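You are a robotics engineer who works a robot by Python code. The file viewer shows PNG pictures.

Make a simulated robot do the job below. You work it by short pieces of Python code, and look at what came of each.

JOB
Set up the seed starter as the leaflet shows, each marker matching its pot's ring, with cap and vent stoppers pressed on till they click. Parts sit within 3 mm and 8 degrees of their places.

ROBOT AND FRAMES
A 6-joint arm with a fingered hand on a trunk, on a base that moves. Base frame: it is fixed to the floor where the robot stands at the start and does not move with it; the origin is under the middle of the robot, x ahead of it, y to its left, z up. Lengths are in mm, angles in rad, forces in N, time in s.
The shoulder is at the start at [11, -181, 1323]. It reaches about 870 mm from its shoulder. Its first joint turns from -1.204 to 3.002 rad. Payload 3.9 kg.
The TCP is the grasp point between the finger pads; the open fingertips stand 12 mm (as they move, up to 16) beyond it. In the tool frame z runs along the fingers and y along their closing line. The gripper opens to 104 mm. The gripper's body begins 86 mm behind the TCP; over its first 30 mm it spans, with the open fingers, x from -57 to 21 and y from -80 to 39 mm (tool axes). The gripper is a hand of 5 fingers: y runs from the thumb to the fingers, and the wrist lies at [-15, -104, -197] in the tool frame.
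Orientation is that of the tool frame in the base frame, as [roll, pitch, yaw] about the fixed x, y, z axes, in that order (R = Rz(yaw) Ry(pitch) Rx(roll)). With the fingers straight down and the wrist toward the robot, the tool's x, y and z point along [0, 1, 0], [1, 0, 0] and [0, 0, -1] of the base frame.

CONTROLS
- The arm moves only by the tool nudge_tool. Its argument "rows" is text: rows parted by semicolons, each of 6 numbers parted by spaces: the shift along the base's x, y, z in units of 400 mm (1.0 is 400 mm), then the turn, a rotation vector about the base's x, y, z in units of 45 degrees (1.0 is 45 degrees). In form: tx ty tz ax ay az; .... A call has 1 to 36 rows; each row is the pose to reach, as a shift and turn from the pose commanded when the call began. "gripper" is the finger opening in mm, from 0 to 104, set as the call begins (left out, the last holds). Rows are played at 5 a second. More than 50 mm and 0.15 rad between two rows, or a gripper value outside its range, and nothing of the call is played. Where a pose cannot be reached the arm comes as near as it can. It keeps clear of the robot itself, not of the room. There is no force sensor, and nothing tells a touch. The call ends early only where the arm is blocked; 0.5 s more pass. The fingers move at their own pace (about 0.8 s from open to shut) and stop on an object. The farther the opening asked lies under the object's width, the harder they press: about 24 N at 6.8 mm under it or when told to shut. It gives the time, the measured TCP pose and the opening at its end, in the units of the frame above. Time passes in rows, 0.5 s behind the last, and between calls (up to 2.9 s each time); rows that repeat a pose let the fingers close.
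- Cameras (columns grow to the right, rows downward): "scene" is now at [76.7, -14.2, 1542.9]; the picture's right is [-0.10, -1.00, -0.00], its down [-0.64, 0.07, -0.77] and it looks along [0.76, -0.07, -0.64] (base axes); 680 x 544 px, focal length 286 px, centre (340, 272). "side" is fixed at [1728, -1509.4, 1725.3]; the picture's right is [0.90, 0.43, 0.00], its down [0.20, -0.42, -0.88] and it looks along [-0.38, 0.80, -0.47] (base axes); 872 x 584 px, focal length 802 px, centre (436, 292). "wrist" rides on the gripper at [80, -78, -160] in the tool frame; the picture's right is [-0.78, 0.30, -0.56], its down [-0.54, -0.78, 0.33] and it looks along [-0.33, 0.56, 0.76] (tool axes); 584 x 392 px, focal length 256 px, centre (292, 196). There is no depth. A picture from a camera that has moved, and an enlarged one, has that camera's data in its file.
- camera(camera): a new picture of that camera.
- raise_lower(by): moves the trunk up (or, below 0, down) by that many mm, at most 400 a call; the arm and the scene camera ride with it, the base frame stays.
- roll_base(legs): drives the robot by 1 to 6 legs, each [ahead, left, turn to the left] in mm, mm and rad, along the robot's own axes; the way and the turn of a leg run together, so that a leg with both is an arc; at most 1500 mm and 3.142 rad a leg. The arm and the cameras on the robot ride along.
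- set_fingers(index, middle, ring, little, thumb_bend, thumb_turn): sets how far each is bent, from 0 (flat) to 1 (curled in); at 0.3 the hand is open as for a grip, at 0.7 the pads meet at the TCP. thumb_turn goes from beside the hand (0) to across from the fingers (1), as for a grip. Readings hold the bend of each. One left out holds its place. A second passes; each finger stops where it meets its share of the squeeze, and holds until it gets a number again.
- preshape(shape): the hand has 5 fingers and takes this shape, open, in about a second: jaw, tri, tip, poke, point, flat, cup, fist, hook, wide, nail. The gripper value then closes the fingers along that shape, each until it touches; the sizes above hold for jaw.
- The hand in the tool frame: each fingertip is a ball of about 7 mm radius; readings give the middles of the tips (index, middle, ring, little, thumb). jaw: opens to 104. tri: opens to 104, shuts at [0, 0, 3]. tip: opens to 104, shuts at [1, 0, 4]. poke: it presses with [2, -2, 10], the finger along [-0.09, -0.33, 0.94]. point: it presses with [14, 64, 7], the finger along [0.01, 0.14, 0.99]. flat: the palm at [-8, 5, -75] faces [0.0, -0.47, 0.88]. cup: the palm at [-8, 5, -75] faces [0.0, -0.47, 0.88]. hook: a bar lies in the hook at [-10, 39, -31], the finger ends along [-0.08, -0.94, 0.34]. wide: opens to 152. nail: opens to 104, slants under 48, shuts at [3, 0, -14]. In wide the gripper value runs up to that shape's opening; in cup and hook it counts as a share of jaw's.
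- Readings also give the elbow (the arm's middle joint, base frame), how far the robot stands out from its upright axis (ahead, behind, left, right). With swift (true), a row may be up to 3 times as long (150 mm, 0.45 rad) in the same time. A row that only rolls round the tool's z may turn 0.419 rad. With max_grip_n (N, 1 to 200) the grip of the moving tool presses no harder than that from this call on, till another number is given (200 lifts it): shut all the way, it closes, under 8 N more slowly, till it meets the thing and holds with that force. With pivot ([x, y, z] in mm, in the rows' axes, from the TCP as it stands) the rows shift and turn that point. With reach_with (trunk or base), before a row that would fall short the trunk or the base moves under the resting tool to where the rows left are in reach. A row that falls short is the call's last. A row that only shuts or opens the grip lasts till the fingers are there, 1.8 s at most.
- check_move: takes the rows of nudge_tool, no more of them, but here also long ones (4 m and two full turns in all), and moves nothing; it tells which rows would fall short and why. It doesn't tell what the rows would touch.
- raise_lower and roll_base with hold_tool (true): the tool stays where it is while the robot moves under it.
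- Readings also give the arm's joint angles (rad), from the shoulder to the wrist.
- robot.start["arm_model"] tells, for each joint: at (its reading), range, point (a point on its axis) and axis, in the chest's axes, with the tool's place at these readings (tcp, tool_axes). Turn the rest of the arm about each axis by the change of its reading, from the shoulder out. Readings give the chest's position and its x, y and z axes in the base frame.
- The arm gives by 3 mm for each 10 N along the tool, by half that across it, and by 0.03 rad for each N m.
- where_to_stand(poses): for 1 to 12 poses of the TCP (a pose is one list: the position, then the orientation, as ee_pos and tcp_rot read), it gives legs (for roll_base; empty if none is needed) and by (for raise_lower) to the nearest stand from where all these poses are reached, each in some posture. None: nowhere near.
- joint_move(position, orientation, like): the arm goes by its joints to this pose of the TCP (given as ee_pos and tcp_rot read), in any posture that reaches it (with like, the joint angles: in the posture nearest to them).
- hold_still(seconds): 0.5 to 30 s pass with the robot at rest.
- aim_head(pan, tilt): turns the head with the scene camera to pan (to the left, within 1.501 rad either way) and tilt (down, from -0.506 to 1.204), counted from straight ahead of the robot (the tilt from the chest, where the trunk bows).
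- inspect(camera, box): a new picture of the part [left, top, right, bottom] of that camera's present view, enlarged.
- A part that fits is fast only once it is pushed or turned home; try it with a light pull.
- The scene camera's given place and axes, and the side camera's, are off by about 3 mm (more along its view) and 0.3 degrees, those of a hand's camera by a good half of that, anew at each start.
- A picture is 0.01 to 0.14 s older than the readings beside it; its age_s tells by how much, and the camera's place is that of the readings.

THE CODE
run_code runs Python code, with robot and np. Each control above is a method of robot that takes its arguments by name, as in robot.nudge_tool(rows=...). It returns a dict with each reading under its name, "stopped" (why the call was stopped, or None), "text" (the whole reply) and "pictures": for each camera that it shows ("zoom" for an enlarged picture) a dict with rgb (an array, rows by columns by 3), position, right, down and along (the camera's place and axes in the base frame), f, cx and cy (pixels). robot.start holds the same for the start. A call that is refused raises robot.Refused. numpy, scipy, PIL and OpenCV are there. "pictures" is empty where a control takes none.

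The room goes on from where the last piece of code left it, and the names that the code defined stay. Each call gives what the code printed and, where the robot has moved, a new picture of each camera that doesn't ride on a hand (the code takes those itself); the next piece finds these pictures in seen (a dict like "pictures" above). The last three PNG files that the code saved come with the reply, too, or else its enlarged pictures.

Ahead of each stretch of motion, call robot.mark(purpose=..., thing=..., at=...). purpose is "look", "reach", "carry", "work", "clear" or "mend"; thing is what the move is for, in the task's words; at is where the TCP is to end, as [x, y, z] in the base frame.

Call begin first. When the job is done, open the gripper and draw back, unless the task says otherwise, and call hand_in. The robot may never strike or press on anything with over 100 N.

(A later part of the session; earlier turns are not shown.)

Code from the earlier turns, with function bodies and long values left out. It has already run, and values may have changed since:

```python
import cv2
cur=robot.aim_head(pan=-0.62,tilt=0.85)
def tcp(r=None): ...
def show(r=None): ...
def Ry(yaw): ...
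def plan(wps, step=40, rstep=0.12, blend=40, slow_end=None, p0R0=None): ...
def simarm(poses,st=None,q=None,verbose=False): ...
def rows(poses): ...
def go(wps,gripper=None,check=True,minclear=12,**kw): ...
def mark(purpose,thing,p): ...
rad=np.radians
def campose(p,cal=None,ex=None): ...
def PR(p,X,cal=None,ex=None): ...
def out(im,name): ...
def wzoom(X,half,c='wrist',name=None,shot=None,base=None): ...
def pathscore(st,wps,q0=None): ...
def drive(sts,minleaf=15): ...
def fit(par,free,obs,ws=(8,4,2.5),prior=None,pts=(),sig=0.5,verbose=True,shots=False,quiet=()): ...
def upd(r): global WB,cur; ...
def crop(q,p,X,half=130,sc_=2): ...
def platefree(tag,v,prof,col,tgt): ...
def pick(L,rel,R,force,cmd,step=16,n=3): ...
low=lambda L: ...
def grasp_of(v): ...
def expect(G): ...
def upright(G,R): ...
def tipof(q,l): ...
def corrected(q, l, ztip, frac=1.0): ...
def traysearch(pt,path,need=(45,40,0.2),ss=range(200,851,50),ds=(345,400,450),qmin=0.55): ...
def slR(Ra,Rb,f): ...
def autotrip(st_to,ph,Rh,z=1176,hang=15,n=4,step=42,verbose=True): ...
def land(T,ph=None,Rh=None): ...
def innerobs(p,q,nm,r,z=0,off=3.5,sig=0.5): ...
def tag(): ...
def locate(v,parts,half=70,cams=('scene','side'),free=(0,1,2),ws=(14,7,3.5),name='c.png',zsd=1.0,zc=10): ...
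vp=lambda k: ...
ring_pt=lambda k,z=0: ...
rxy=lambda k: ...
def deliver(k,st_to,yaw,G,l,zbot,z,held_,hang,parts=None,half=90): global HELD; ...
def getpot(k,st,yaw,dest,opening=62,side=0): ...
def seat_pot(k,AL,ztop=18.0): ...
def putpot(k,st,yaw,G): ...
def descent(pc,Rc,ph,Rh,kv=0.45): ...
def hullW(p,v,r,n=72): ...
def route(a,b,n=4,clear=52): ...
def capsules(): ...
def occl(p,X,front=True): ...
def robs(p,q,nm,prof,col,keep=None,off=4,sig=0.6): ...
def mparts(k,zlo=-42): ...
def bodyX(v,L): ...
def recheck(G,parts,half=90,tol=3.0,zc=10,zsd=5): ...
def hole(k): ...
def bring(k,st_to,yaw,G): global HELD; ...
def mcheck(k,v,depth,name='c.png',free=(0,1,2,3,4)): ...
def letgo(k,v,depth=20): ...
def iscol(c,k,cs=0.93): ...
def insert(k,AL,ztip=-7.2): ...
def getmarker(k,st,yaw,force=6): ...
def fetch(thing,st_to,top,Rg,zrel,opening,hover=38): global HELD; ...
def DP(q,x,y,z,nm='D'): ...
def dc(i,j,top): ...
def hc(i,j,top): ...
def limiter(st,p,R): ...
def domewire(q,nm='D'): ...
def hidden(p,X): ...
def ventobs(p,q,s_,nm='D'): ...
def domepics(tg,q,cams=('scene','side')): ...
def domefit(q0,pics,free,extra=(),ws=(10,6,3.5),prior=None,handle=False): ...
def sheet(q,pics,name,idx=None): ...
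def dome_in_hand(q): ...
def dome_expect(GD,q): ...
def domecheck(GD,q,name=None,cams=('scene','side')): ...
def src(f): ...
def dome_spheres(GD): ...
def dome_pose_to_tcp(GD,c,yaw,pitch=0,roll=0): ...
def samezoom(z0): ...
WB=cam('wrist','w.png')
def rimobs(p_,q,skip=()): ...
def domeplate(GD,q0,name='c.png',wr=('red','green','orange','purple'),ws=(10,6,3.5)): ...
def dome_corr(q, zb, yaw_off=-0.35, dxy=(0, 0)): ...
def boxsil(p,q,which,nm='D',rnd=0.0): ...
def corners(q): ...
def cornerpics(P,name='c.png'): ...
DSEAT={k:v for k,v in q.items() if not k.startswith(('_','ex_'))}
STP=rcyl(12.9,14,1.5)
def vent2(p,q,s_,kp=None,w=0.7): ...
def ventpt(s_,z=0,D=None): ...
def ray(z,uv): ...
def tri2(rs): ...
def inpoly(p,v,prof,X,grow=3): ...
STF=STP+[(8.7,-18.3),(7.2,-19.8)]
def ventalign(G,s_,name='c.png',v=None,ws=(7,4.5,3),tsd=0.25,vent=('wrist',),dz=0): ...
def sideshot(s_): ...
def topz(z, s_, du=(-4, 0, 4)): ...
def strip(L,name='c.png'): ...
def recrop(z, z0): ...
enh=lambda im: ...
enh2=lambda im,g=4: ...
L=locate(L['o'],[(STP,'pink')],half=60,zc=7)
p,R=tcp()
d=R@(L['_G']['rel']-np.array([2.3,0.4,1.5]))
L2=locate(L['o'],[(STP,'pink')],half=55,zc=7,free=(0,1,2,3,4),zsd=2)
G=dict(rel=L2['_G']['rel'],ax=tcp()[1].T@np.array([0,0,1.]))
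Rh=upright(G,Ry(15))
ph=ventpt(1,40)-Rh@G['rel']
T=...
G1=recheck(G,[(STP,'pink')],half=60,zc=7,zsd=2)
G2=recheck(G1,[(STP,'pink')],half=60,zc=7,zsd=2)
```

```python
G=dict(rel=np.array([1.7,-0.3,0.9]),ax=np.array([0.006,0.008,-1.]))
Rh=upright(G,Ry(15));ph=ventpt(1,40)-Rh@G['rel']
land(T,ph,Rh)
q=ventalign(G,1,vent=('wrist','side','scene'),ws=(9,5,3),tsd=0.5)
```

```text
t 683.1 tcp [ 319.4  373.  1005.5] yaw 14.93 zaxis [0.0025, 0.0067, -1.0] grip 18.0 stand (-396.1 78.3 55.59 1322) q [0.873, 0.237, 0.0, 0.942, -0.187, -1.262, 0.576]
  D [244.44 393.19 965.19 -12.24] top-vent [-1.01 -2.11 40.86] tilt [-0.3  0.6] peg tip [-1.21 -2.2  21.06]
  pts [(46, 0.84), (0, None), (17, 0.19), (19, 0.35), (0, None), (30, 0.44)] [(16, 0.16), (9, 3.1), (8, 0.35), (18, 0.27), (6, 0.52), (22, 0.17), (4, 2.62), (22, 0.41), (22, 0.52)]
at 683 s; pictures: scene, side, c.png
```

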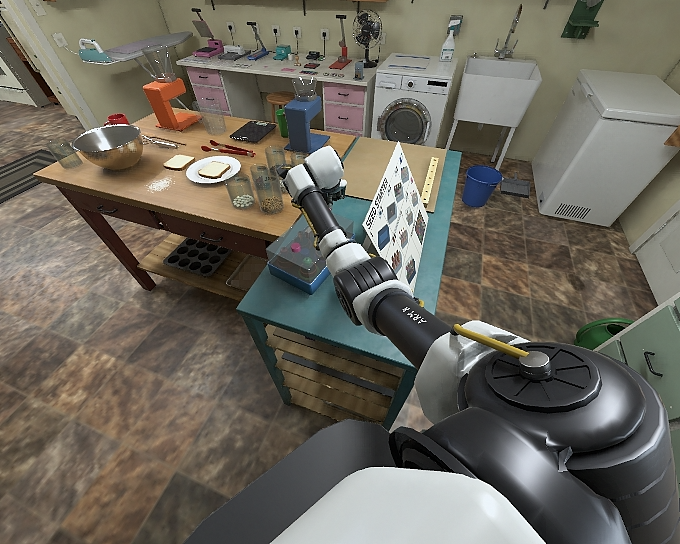

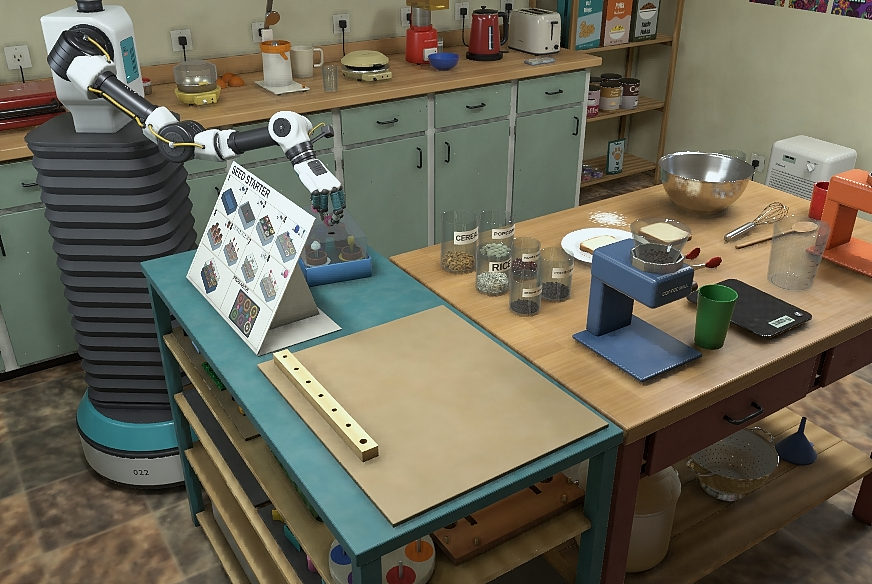

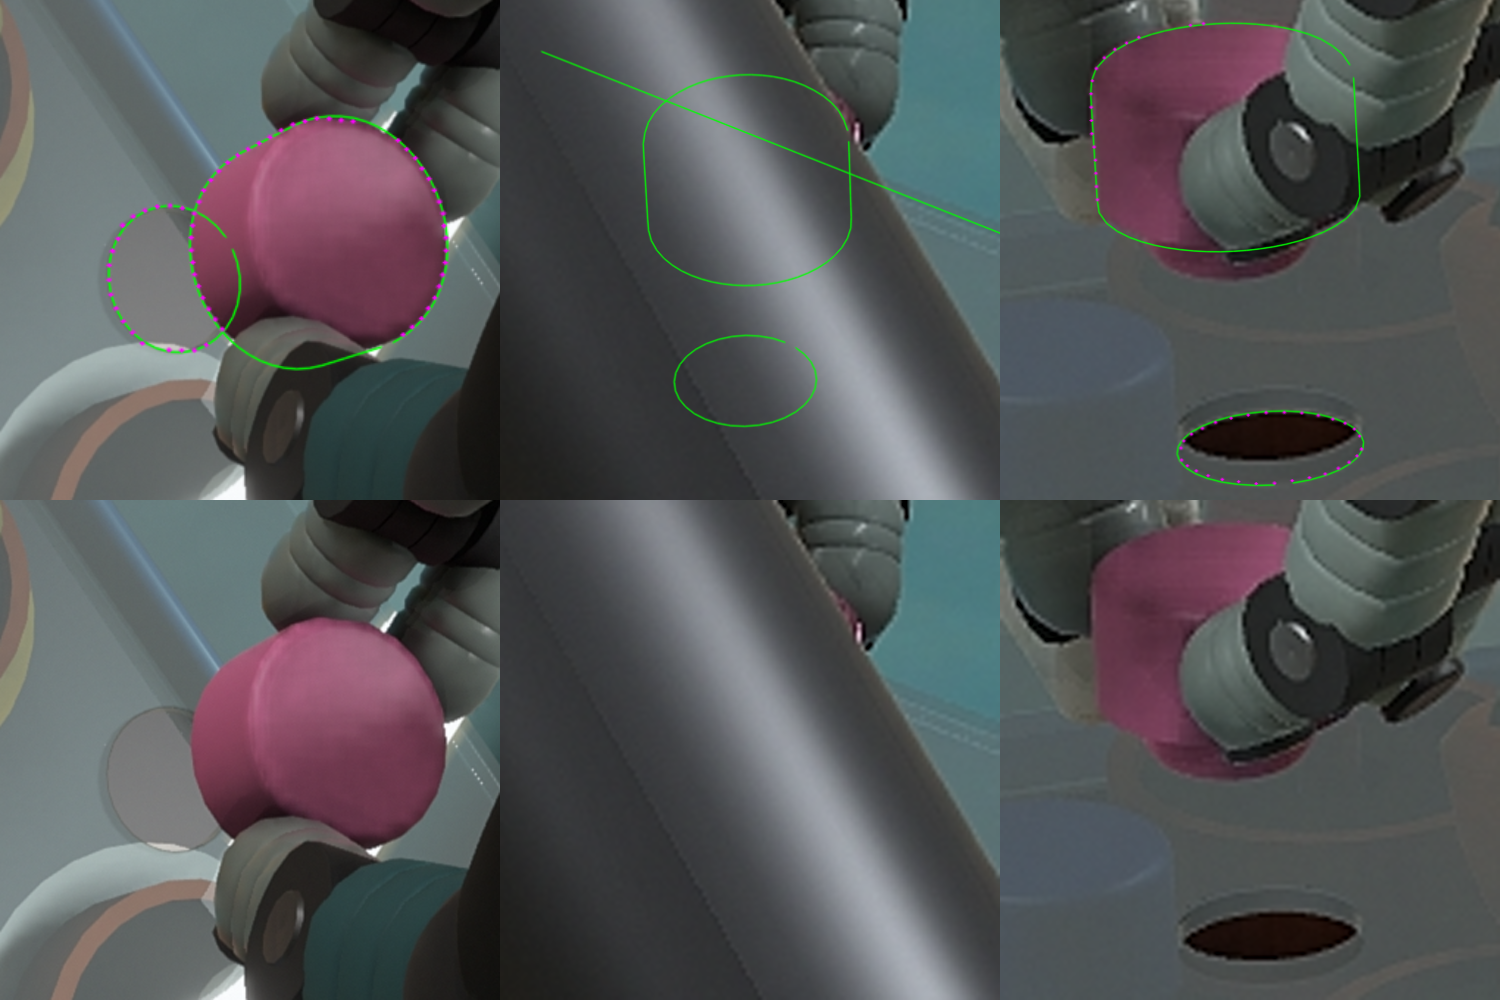

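```python
def ventalign(G,s_,name='c.png',v=None,ws=(9,5,3),tsd=0.3,vent=('wrist','side'),cams=('side',),D0=None):
    tg=tag();v=expect(G) if v is None else np.array(v,float);q={k:np.array(x) for k,x in DSEAT.items()};q['o']=v.copy()
    if D0 is not None:q['D']=np.array(D0)
    X=ventpt(s_,0);mid=(X+v[:3])/2
    pw=wzoom(mid,62,'wrist',shot='w'+tg,base=WB);pd=wzoom(mid,73,'side',shot='side'+tg)
    big=[wzoom(DP(q,*x),h_,'wrist',shot='w'+tg,base=WB) for x,h_ in(((s_*75,55,-10),130),((s_*75,-55,-10),130))]
    pics=[pw,pd];pr={'D':(q['D'].copy(),[3,3,1,0.3,.1,.1]),'o':(v,[5,5,3,tsd,tsd,1,1])}
    for w_ in ws:
        ob=[robs(p_,q,'o',STP,'pink',keep=(None if p_ is pw else (lambda L:L[:,2]>-13.5))) for p_ in pics]
        ob.append(robs(pd,q,'o',[(8.7,-16),(8.7,-18.3),(7.2,-19.8)],'pink',keep=lambda L:L[:,2]<-18)) if q['o'][2]-X[2]>20.5 else None
        for p_ in pics:
            if p_['cam'] not in vent:continue
            dv=campose(p_)[0]-X;az=np.degrees(np.arctan2(dv[1],dv[0]))
            for z_,a0,hw in ((0,az,75),(-2.4,az+180,60)):
                an=np.radians(np.linspace(a0-hw,a0+hw,18))
                fn=lambda q,an=an,z_=z_:ventpt(s_,z_,q['D'])+q['vr'][0]*np.stack([np.cos(an),np.sin(an),0*an],1)
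                Xv=fn(q);k=~occl(p_,Xv,front=False)&~inpoly(p_,q['o'],STF,Xv,6)
                if k.sum()>3:ob.append((p_,fn,dict(mask=lambda m,k=k:k,thr=3,ws=0.6)))
        n1=len(ob)
        for p_ in big+[pd]:ob+=boxsil(p_,q,'dd')
        q=fit({k:x for k,x in q.items() if not k.startswith('_')},[('D',[0,1,2,3]),('o',[0,1,2,3,4])],ob,ws=(w_,),shots=True,verbose=False,prior=pr)
    e=q['o'][:3]-ventpt(s_,0,q['D']);q['_e']=e;q['_pics']=pics
    print('  D',q['D'][:4].round(2),'top-vent',e.round(2),'tilt',q['o'][3:5].round(1),'peg tip',tipof(q,19.8).round(2));print('  pts',q['_res'][:n1],[r_ for r_ in q['_res'][n1:] if r_[0]>3])
    if name:
        raw=lambda p_,h_:np.array(p_['rgb']).astype(np.uint8)[tuple(slice(max(0,int(c_)-h_),int(c_)+h_) for c_ in PR(p_,mid)[::-1])]
        out(np.hstack([cv2.resize(i,(460,460),interpolation=cv2.INTER_CUBIC) for i in(crop(q,pw,mid,170,1),raw(pw,170),crop(q,pd,mid,63,4),raw(pd,63))]),name)
    return q
q=ventalign(G,1)
sheet(q,[o_ for i,o_ in enumerate({id(o[0]):o[0] for o in q['_obs']}.values())],'h.png')
```

```text
D [244.1  393.28 965.43 -12.03] top-vent [ 1.11 -2.82 39.74] tilt [-0.1  0.2] peg tip [ 1.05 -2.87 19.94]
  pts [(45, 0.39), (18, 0.34), (14, 0.24), (14, 0.64), (3, 1.33), (18, 0.59), (18, 0.54)] [(16, 0.3), (11, 2.36), (7, 0.33), (22, 2.44), (21, 0.39)]
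at 683 s; pictures: c.png, h.png
```

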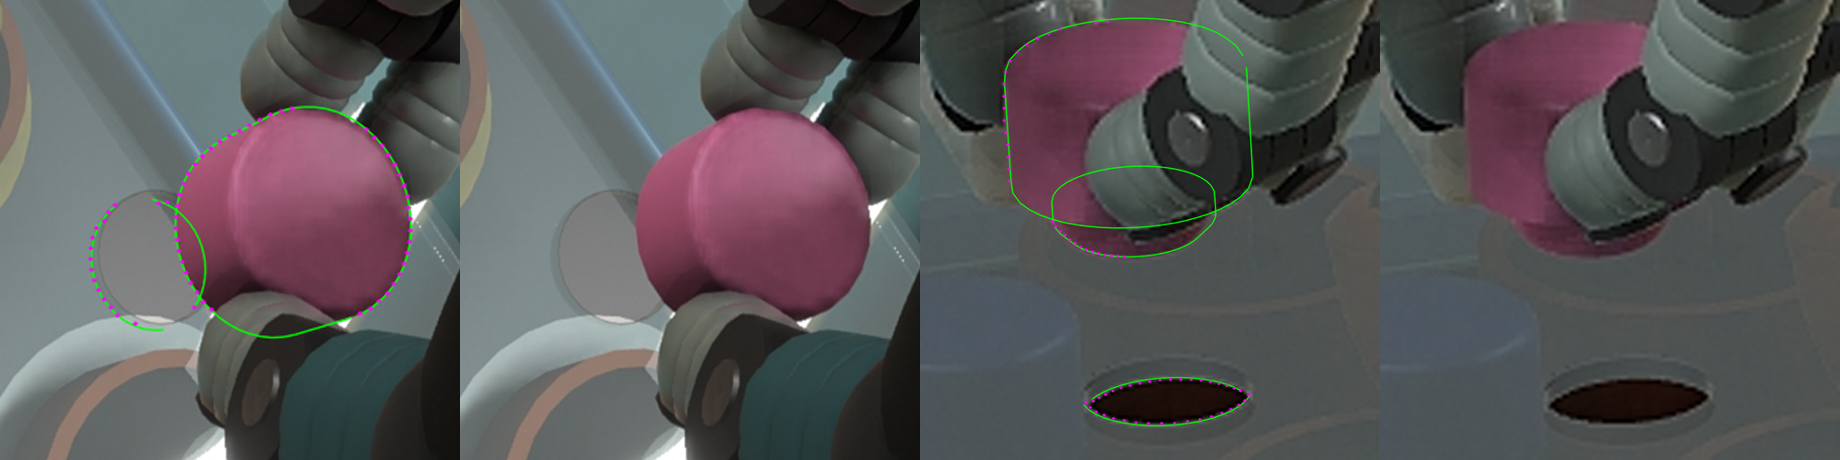

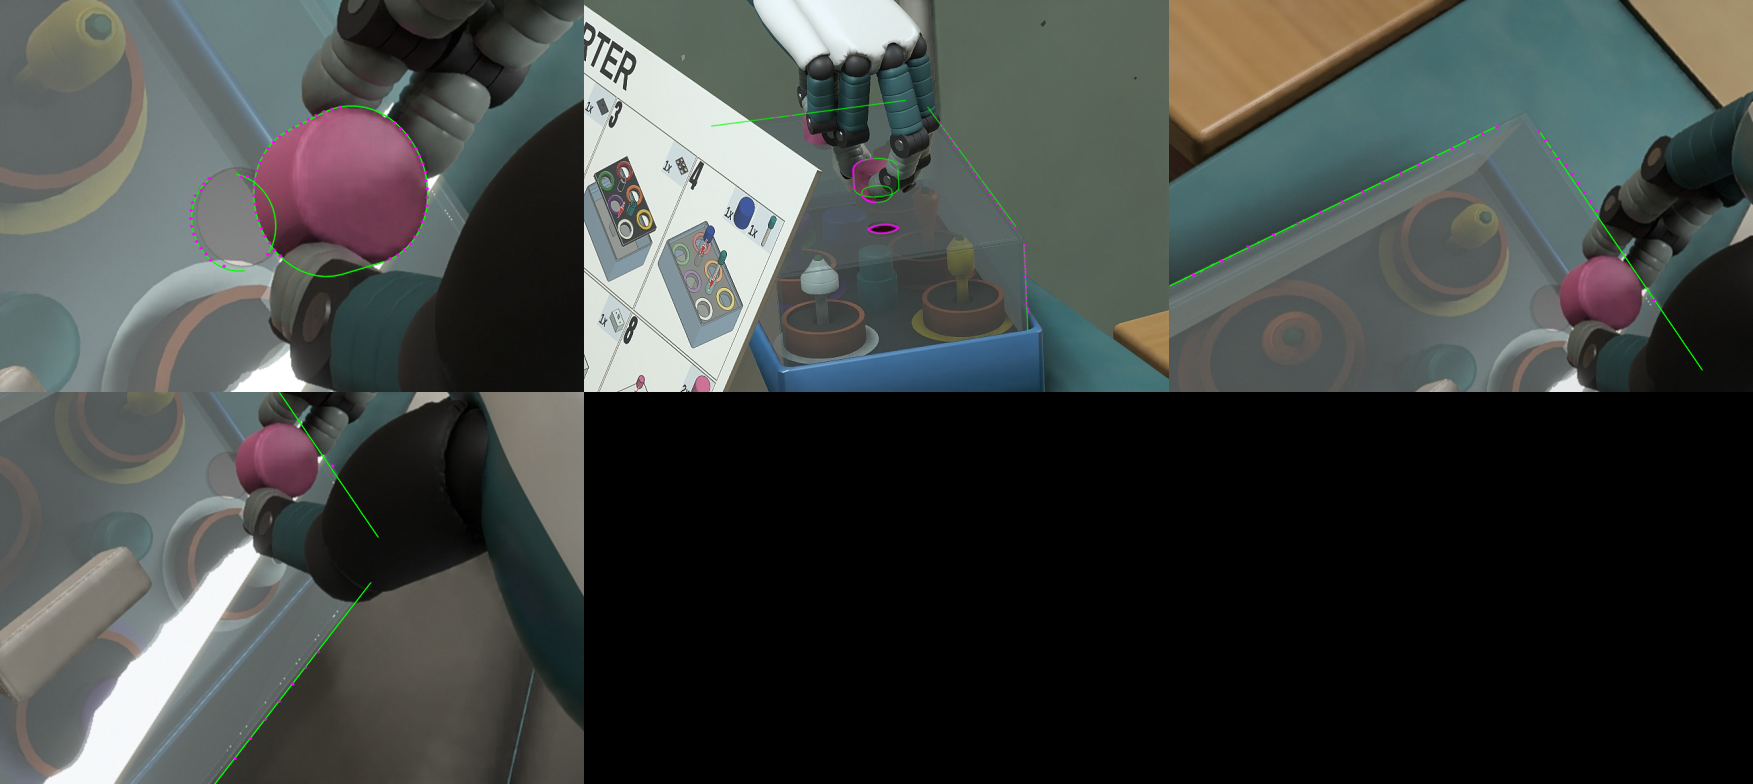

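```python
def refine(q,s_,vent=True,name='c.png',ws=(5,3,2.5),tsd=0.3):
    pw,pd=q['_pics'];big=[p_ for p_ in {id(o[0]):o[0] for o in q['_obs']}.values() if p_ is not pw and p_ is not pd]
    X=ventpt(s_,0);v=expect(G);mid=(X+v[:3])/2;pr={'D':(DSEAT['D'].copy(),[3,3,1,0.3,.1,.1]),'o':(v,[5,5,3,tsd,tsd,1,1])}
    for w_ in ws:
        ob=[robs(p_,q,'o',STP,'pink',keep=(None if p_ is pw else (lambda L:L[:,2]>-13.5))) for p_ in (pw,pd)]
        if q['o'][2]-X[2]>20.5:ob.append(robs(pd,q,'o',[(8.7,-16),(8.7,-18.3),(7.2,-19.8)],'pink',keep=lambda L:L[:,2]<-18))
        for p_ in (pw,pd):
            dv=campose(p_)[0]-X;az=np.degrees(np.arctan2(dv[1],dv[0]))
            for z_,a0,hw in (((0,az,115),) if p_ is pw else((0,az,60),(-2.4,az+180,60))):
                an=np.radians(np.linspace(a0-hw,a0+hw,24))
                fn=lambda q,an=an,z_=z_:ventpt(s_,z_,q['D'])+(9.25 if 1 else 0)*np.stack([np.cos(an),np.sin(an),0*an],1)
                Xv=fn(q);k=~occl(p_,Xv,front=False)&~inpoly(p_,q['o'],STF,Xv,6)
                if k.sum()>3:ob.append((p_,fn,dict(mask=lambda m,k=k:k,thr=3,ws=1.0)))
        n1=len(ob)
        for p_ in big+[pd]:ob+=boxsil(p_,q,'dd')
        q=fit({k:x for k,x in q.items() if not k.startswith('_')},[('D',[0,1,2,3]),('o',[0,1,2,3,4])],ob,ws=(w_,),shots=True,verbose=False,prior=pr)
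    e=q['o'][:3]-ventpt(s_,0,q['D']);q['_e']=e;q['_pics']=[pw,pd]
    print('  D',q['D'][:4].round(2),'top-vent',e.round(2),'tilt',q['o'][3:5].round(1),'peg tip',tipof(q,19.8).round(2));print('  pts',q['_res'][:n1],[r_ for r_ in q['_res'][n1:] if r_[0]>3])
    if name:out(np.hstack([cv2.resize(i,(600,600),interpolation=cv2.INTER_CUBIC) for i in(crop(q,pw,mid,170,2),crop(q,pd,mid,63,4))]),name)
    return q
q1=dict(q);q1['D']=q['D']+np.array([1.4,-0.9,0,0,0,0])
q2=refine(q1,1)
```

```text
D [244.74 393.15 965.59 -12.  ] top-vent [-0.03 -2.46 39.29] tilt [-0.1  0.1] peg tip [-0.07 -2.48 19.49]
  pts [(45, 0.23), (18, 0.29), (14, 0.27), (22, 0.34), (24, 0.63), (24, 0.48)] [(16, 0.24), (6, 0.3), (8, 0.15), (23, 2.43), (22, 0.45)]
at 683 s; pictures: c.png
```

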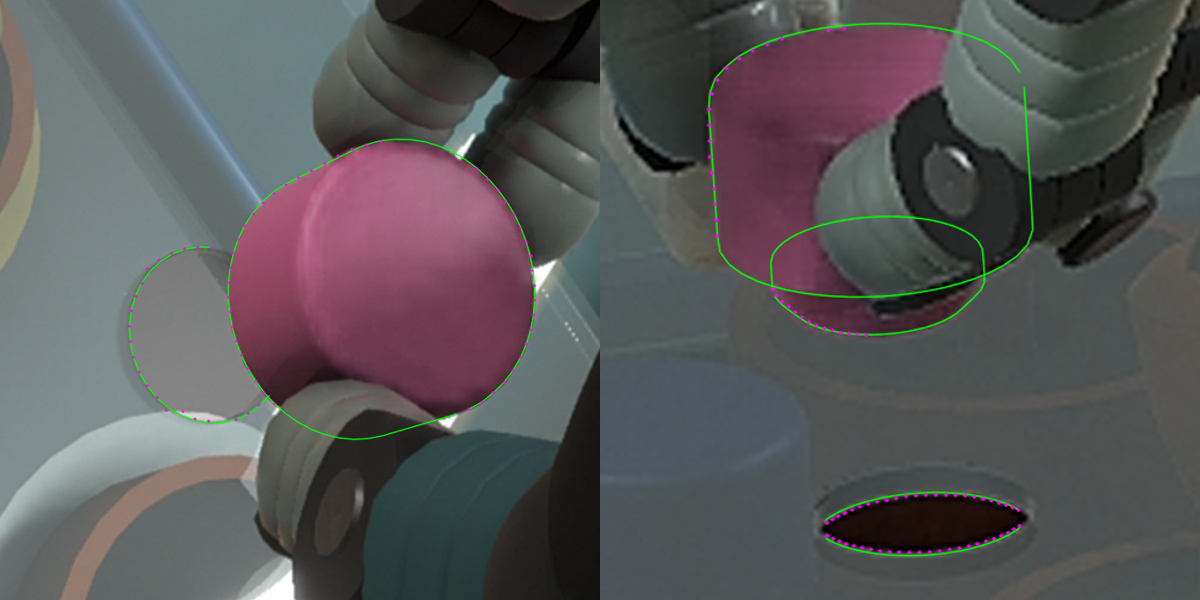

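```python
DSEAT['D']=q2['D'].copy()
ph,Rh=corrected(q2,19.8,2.0,frac=0);print(ph-tcp()[0])
go([(ph,Rh)],step=10,slow_end=3)
q=ventalign(G,1,vent=('side',),ws=(7,4,3))
```

```text
[  0.07   2.48 -17.49]
t 684.5 tcp [319.3 379.1 987.8] yaw 14.88 zaxis [0.005, 0.0081, -1.0] grip 18.0 stand (-396.1 78.3 55.59 1322) q [0.871, 0.227, 0.0, 0.89, -0.201, -1.21, 0.593]
  D [243.82 393.99 965.55 -11.96] top-vent [ 1.04  1.57 22.1 ] tilt [-0.1  0.1] peg tip [1.   1.54 2.3 ]
  pts [(44, 0.29), (19, 0.27), (16, 0.25), (14, 0.2)] [(16, 0.41), (8, 0.32), (7, 0.05), (20, 2.18), (22, 0.53)]
at 684 s; pictures: scene, side, c.png
```

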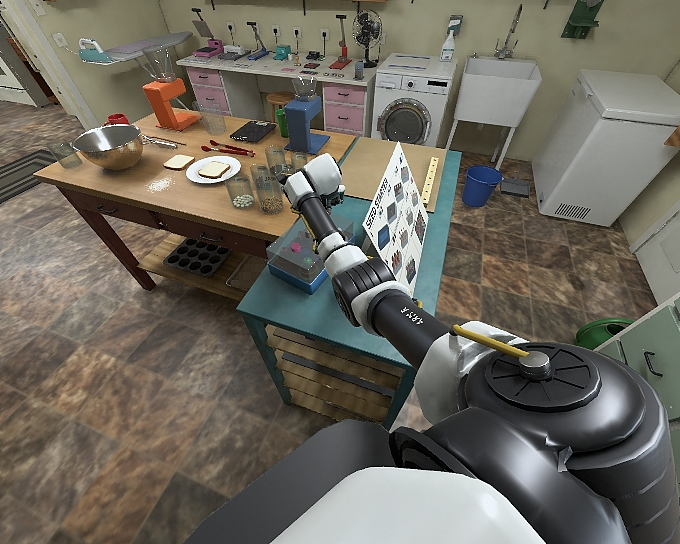

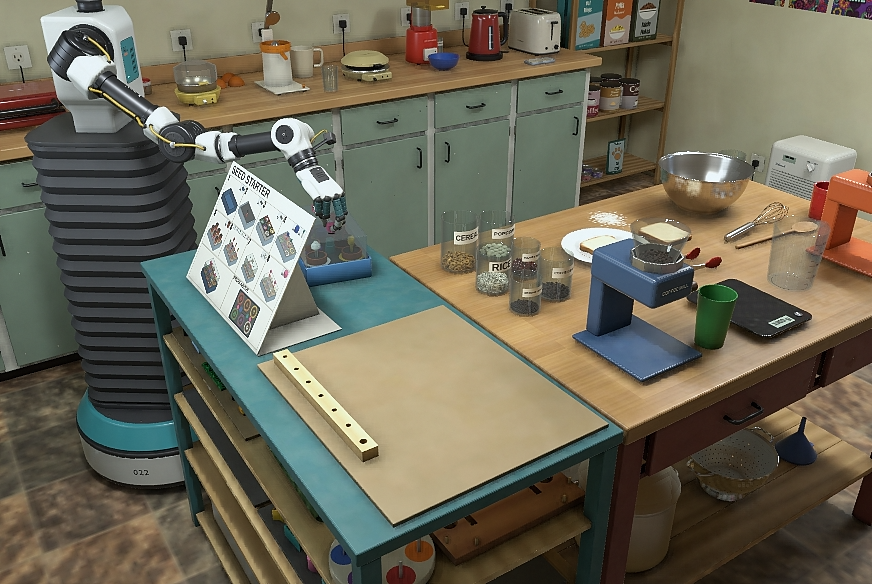

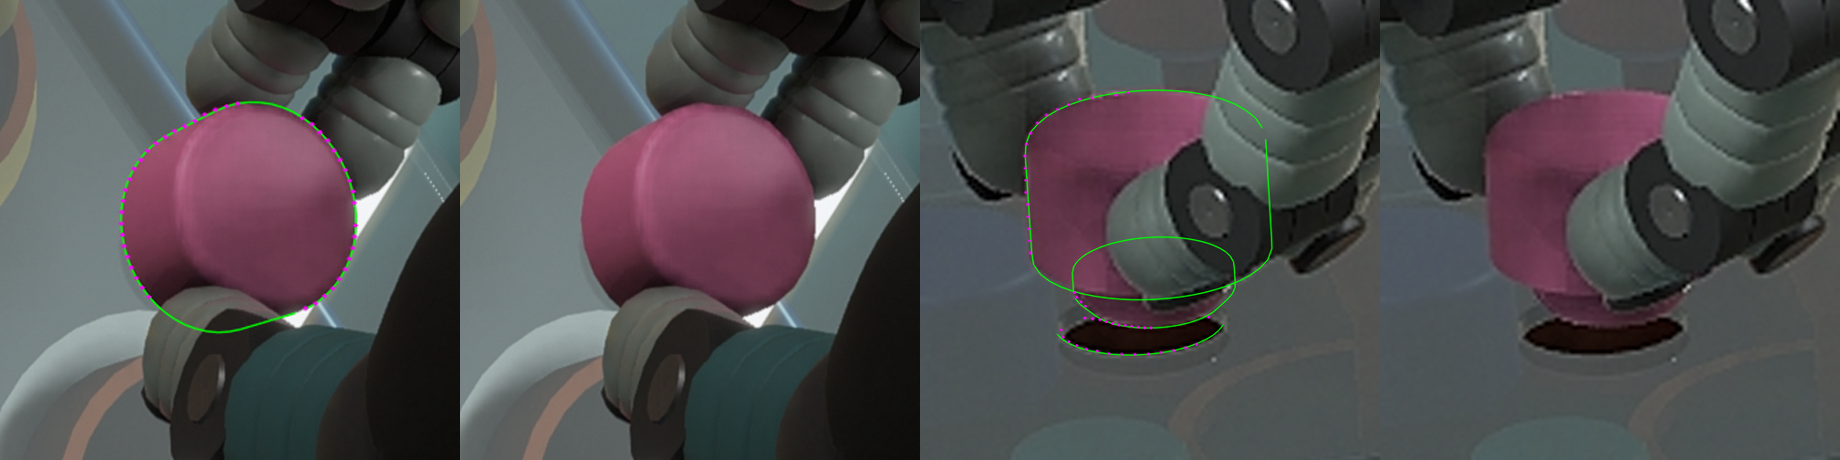

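```python
p,R=tcp();d=np.array([-0.85,-1.35,0])
mark('work','vent stopper',p-[0,0,8])
upd(robot.nudge_tool(rows=rows([(p+d+[0,0,-z],R) for z in(0.8,2.5,4.8,7.2)])));show();print(np.array(cur['fingertips'])[[0,1,4]].tolist(),cur['raw'][0])
q=ventalign(G,1,vent=(),ws=(7,4,3))
SS=[sideshot(1)];print(topz(SS[-1],1))
G3=recheck(G,[(STP,'pink')],half=60,zc=7,zsd=2,tol=9)
```

```text
t 685.6 tcp [318.9 377.2 981. ] yaw 14.83 zaxis [0.0028, 0.0076, -1.0] grip 18.2 stand (-396.1 78.3 55.59 1322) q [0.859, 0.227, 0.0, 0.89, -0.201, -1.197, 0.599]
[[8.7, 15.1, 3.1], [-8.3, 14.5, 4.5], [-0.7, -17.6, 3.3]] [750.6, -52.1, 981.3]
  D [245.03 393.42 964.87 -12.03] top-vent [ 0.14  0.19 17.24] tilt [-0.1  0.4] peg tip [ 0.01  0.14 -2.56]
  pts [(45, 0.99), (18, 0.2)] [(15, 0.27), (7, 0.09), (7, 0.21), (20, 0.16), (21, 0.87)]
(array([ 0.  , -0.39, 16.15]), [(13, 0.26)])
  in hand [1.2 0.3 1. ] was [ 1.7 -0.3  0.9] axis change 0.8 [41]
at 686 s; pictures: scene, side, c.png, h.png
```

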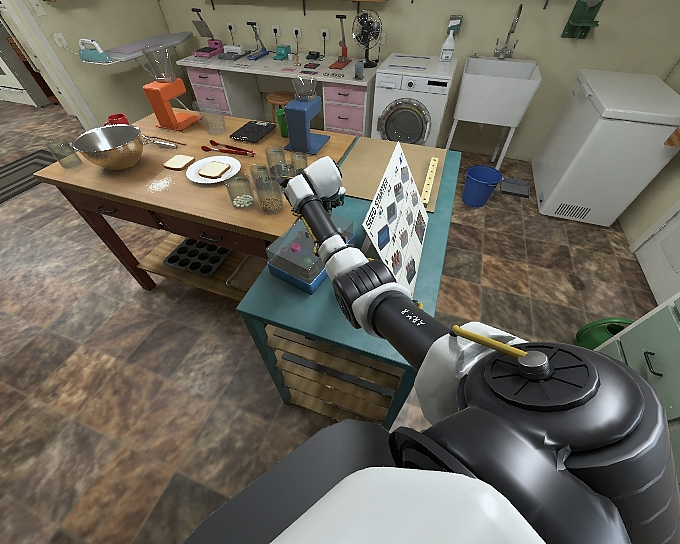

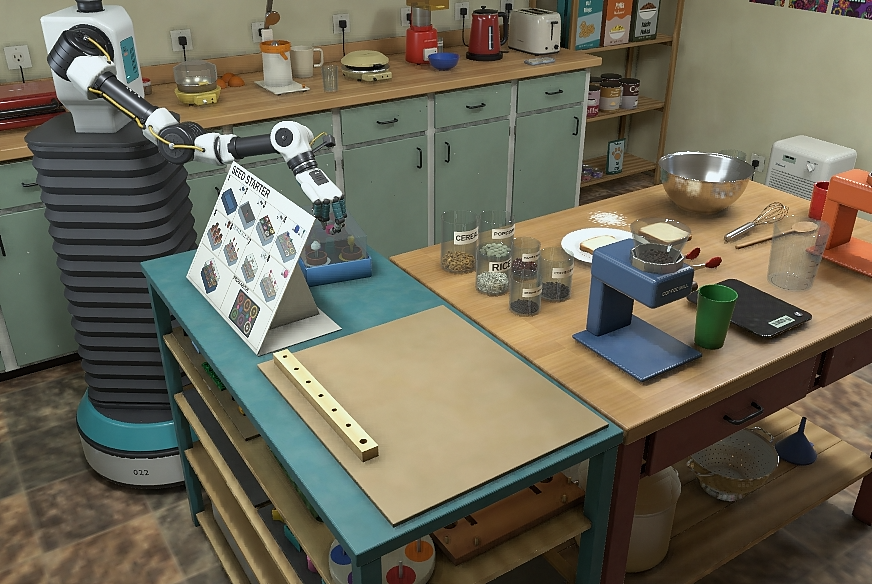

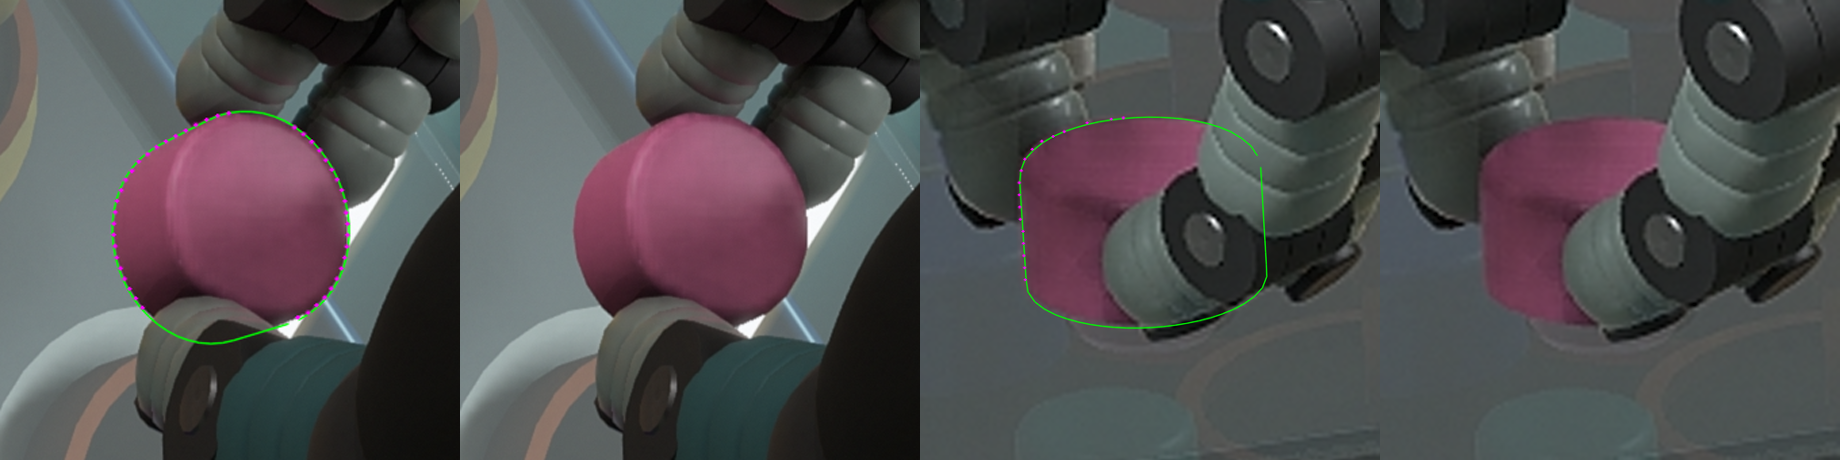

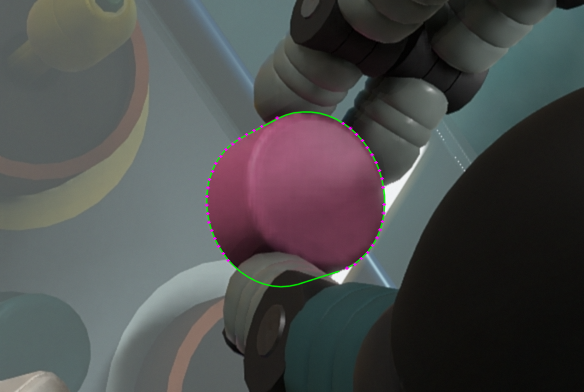

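```python
p,R=tcp();cv_=np.array([np.cos(rad(35)),np.sin(rad(35)),0])
upd(robot.nudge_tool(rows=rows([(p-cv_*0.05*z+[0,0,-z],R) for z in(0,2.5,5.5,8.5,11)]),gripper=0,max_grip_n=24));show();print(np.array(cur['fingertips'])[[0,1,4]].tolist(),cur['raw'][0])
SS.append(sideshot(1));print(topz(SS[-1],1))
G3=recheck(G,[(STP,'pink')],half=60,zc=7,zsd=2,tol=9)
strip(SS)
```

```text
t 686.9 tcp [320.2 377.8 980.1] yaw 14.93 zaxis [0.0163, 0.0138, -0.9998] grip 15.3 stand (-396.2 78.3 55.59 1322) q [0.859, 0.227, 0.0, 0.873, -0.208, -1.171, 0.606]
[[8.7, 15.0, 3.8], [-9.4, 14.4, 3.8], [-1.5, -17.0, 1.6]] [752.8, -52.0, 979.7]
(array([ 0.  , -0.07, 14.52]), [(9, 0.51)])
  in hand [0.8 0.5 0.4] was [ 1.7 -0.3  0.9] axis change 0.5 [44]
at 687 s; pictures: scene, side, h.png, c.png
```

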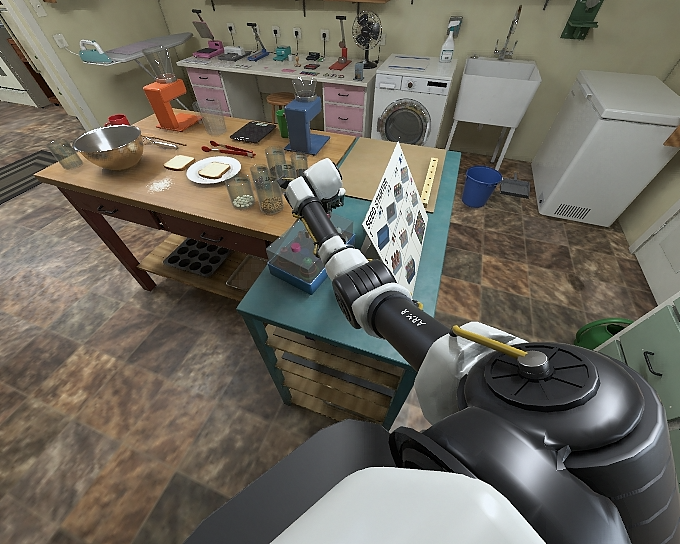

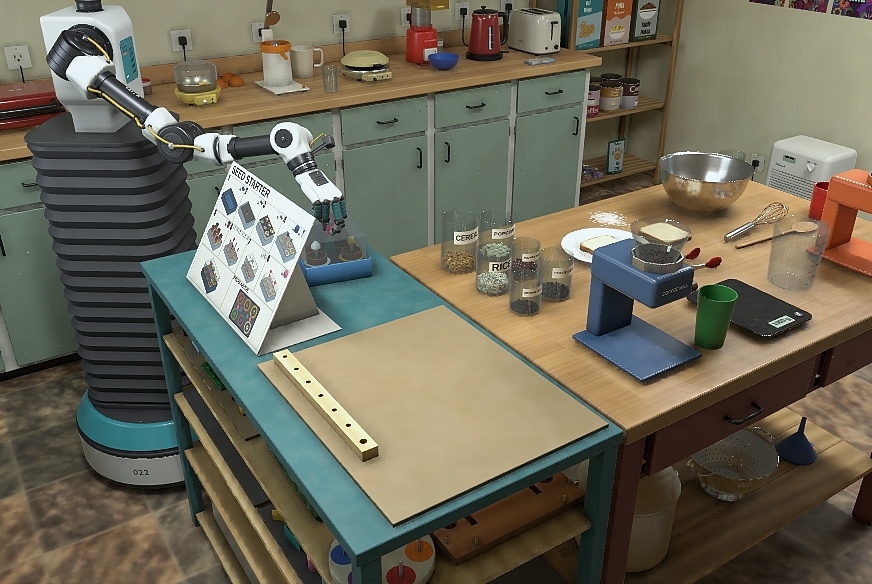

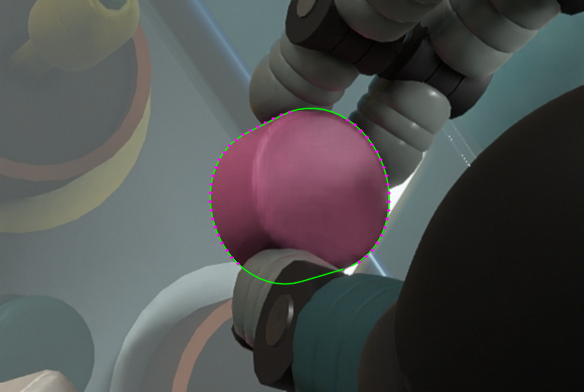

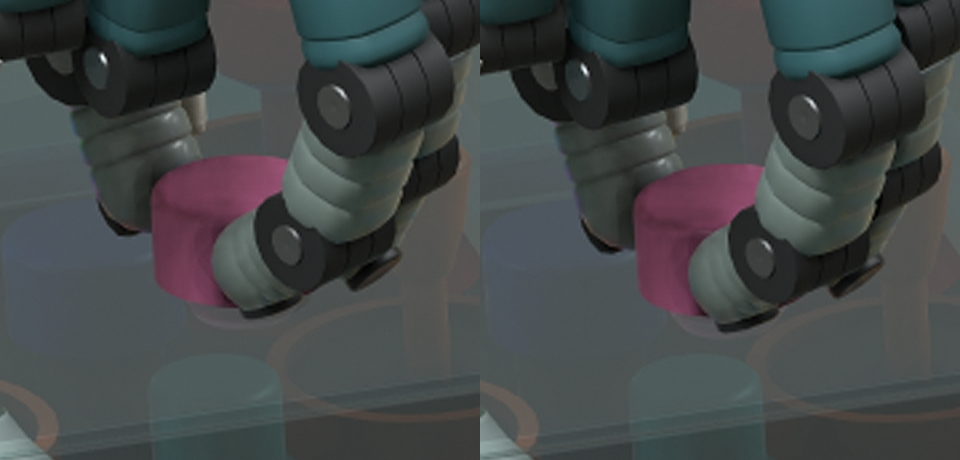

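```python
ZA=wzoom(DP(DSEAT,90,25,-10),40,'side')
p,R=tcp()
upd(robot.nudge_tool(rows=rows([(p+cv_*0.05*min(z,10)+[0,0,z],R) for z in(5,9.5,13)])));show();print(np.array(cur['fingertips'])[[0,1,4]].tolist(),cur['raw'][0])
SS.append(sideshot(1));print(topz(SS[-1],1))
ZB=wzoom(DP(DSEAT,90,25,-10),40,'side')
G3=recheck(G,[(STP,'pink')],half=60,zc=7,zsd=2,tol=9)
out(np.hstack([enh2(np.array(z['rgb']),2.5) for z in (ZA,ZB)]),'c.png');strip(SS,'h.png')
```

```text
t 688.2 tcp [317.9 377.2 981.7] yaw 14.98 zaxis [0.0049, 0.0066, -1.0] grip 15.6 stand (-396.1 78.3 55.59 1323) q [0.86, 0.227, 0.0, 0.888, -0.202, -1.199, 0.597]
[[8.6, 14.9, 3.7], [-9.4, 14.4, 3.8], [-0.3, -18.0, 3.6]] [751.8, -52.2, 983.6]
(array([ 0.  ,  0.46, 16.99]), [(14, 0.39)])
  in hand [1.2 0.2 1.2] was [ 1.7 -0.3  0.9] axis change 0.3 [36]
at 688 s; pictures: scene, side, c.png, h.png
```

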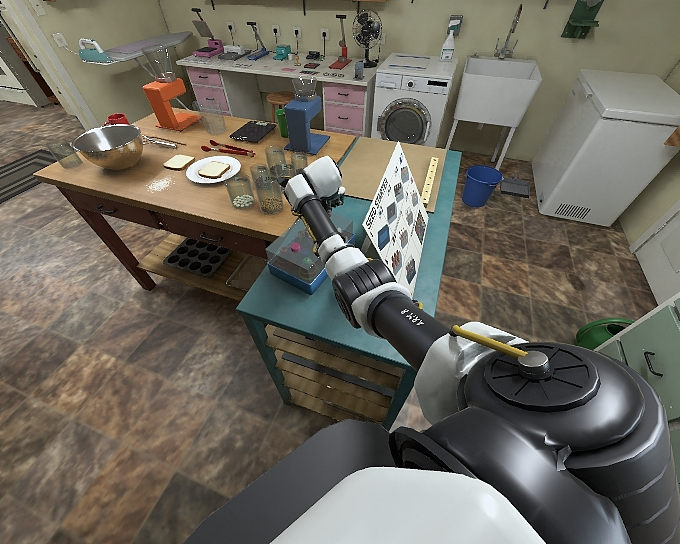

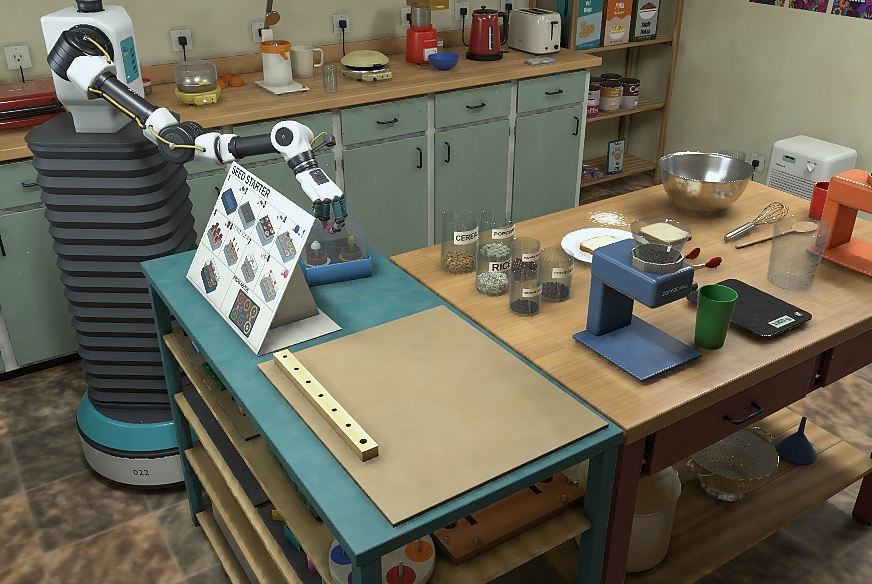

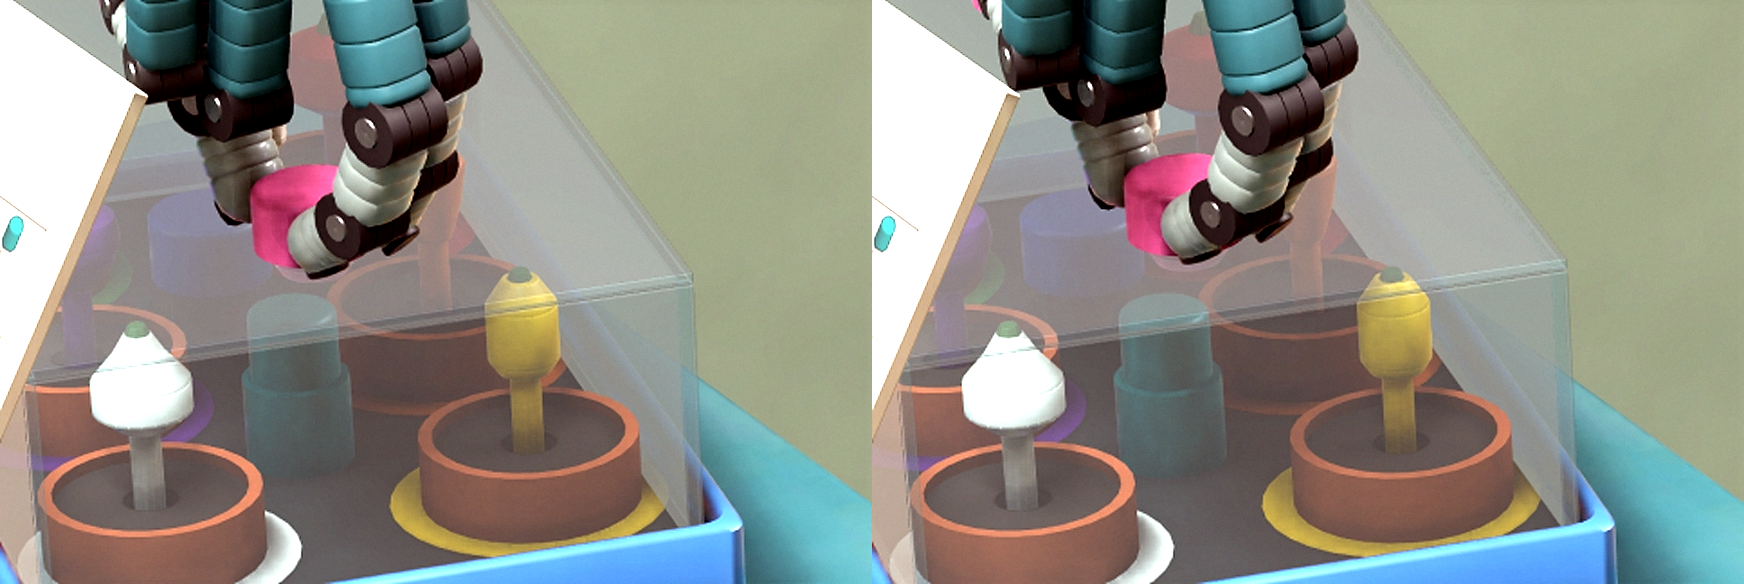

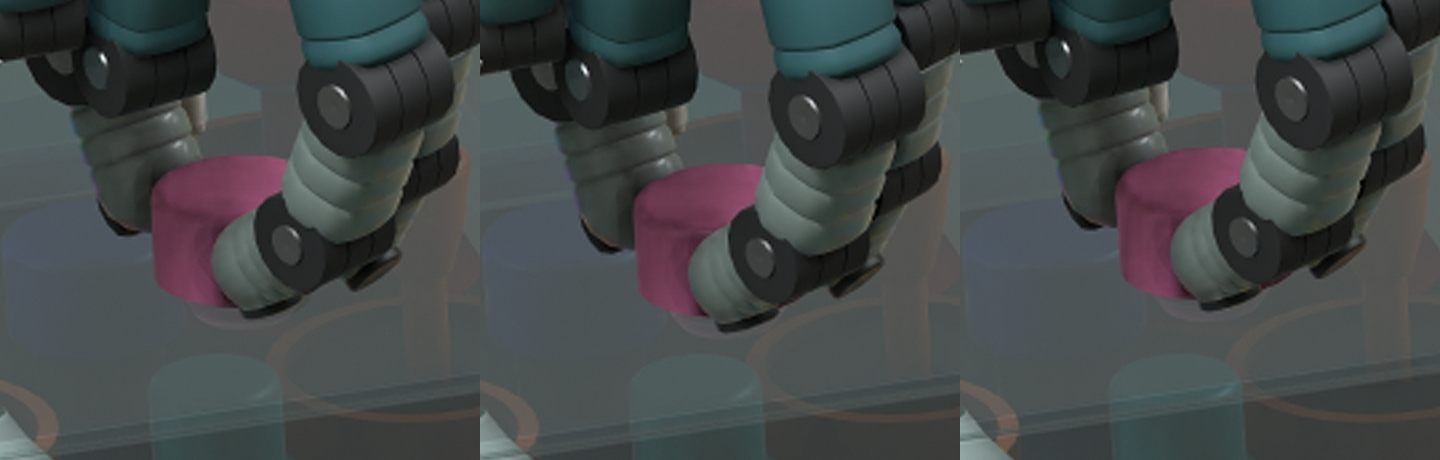

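```python
p,R=tcp()
upd(robot.nudge_tool(rows=rows([(p+[0,0,-z],R) for z in(2,3.6)]),max_grip_n=8));show()
HELD=[];p,R=tcp();pe=np.array([215,345,1215.])
w=[(p+[0,0,85],R),(pe,Ry(20))]
P_=[(p,R),(p,R)]+plan(w,step=42,rstep=0.135)
o=simarm(P_);print(o,[x[0].round() for x in P_]);assert o[0][0]>35 and o[0][1]>30
mark('clear','vent stopper',pe)
upd(robot.nudge_tool(rows=rows(P_),gripper=40));show()
SS.append(sideshot(1));print(topz(SS[-1],1),topz(sideshot(-1),-1))
out(np.array(WB['rgb']).astype(np.uint8),'w.png')
```

```text
t 689.0 tcp [319.1 378.8 981.3] yaw 14.91 zaxis [0.0048, 0.0068, -1.0] grip 16.4 stand (-396.1 78.3 55.59 1323) q [0.862, 0.227, 0.0, 0.878, -0.202, -1.189, 0.599]
(array([48.73, 83.3 ,  0.05]), array([ 0.97,  0.18,  0.  ,  1.56, -0.2 , -1.96,  0.37])) [array([319., 379., 981.]), array([319., 379., 981.]), array([319., 379., 998.]), array([ 319.,  379., 1032.]), array([ 311.,  376., 1071.]), array([ 291.,  370., 1106.]), array([ 268.,  362., 1140.]), array([ 244.,  354., 1174.]), array([ 229.,  350., 1194.]), array([ 221.,  347., 1206.]), array([ 215.,  345., 1215.])]
t 692.4 tcp [ 215.6  341.6 1212.3] yaw 19.99 zaxis [0.0024, 0.0008, -1.0] grip 40.6 stand (-396.2 78.3 55.59 1323) q [0.974, 0.183, 0.0, 1.58, -0.206, -1.965, 0.36]
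(array([ 0.  ,  0.53, 14.52]), [(30, 0.25)]) (array([ 0.  ,  0.45, 14.53]), [(30, 0.29)])
at 692 s; pictures: scene, side, w.png
```

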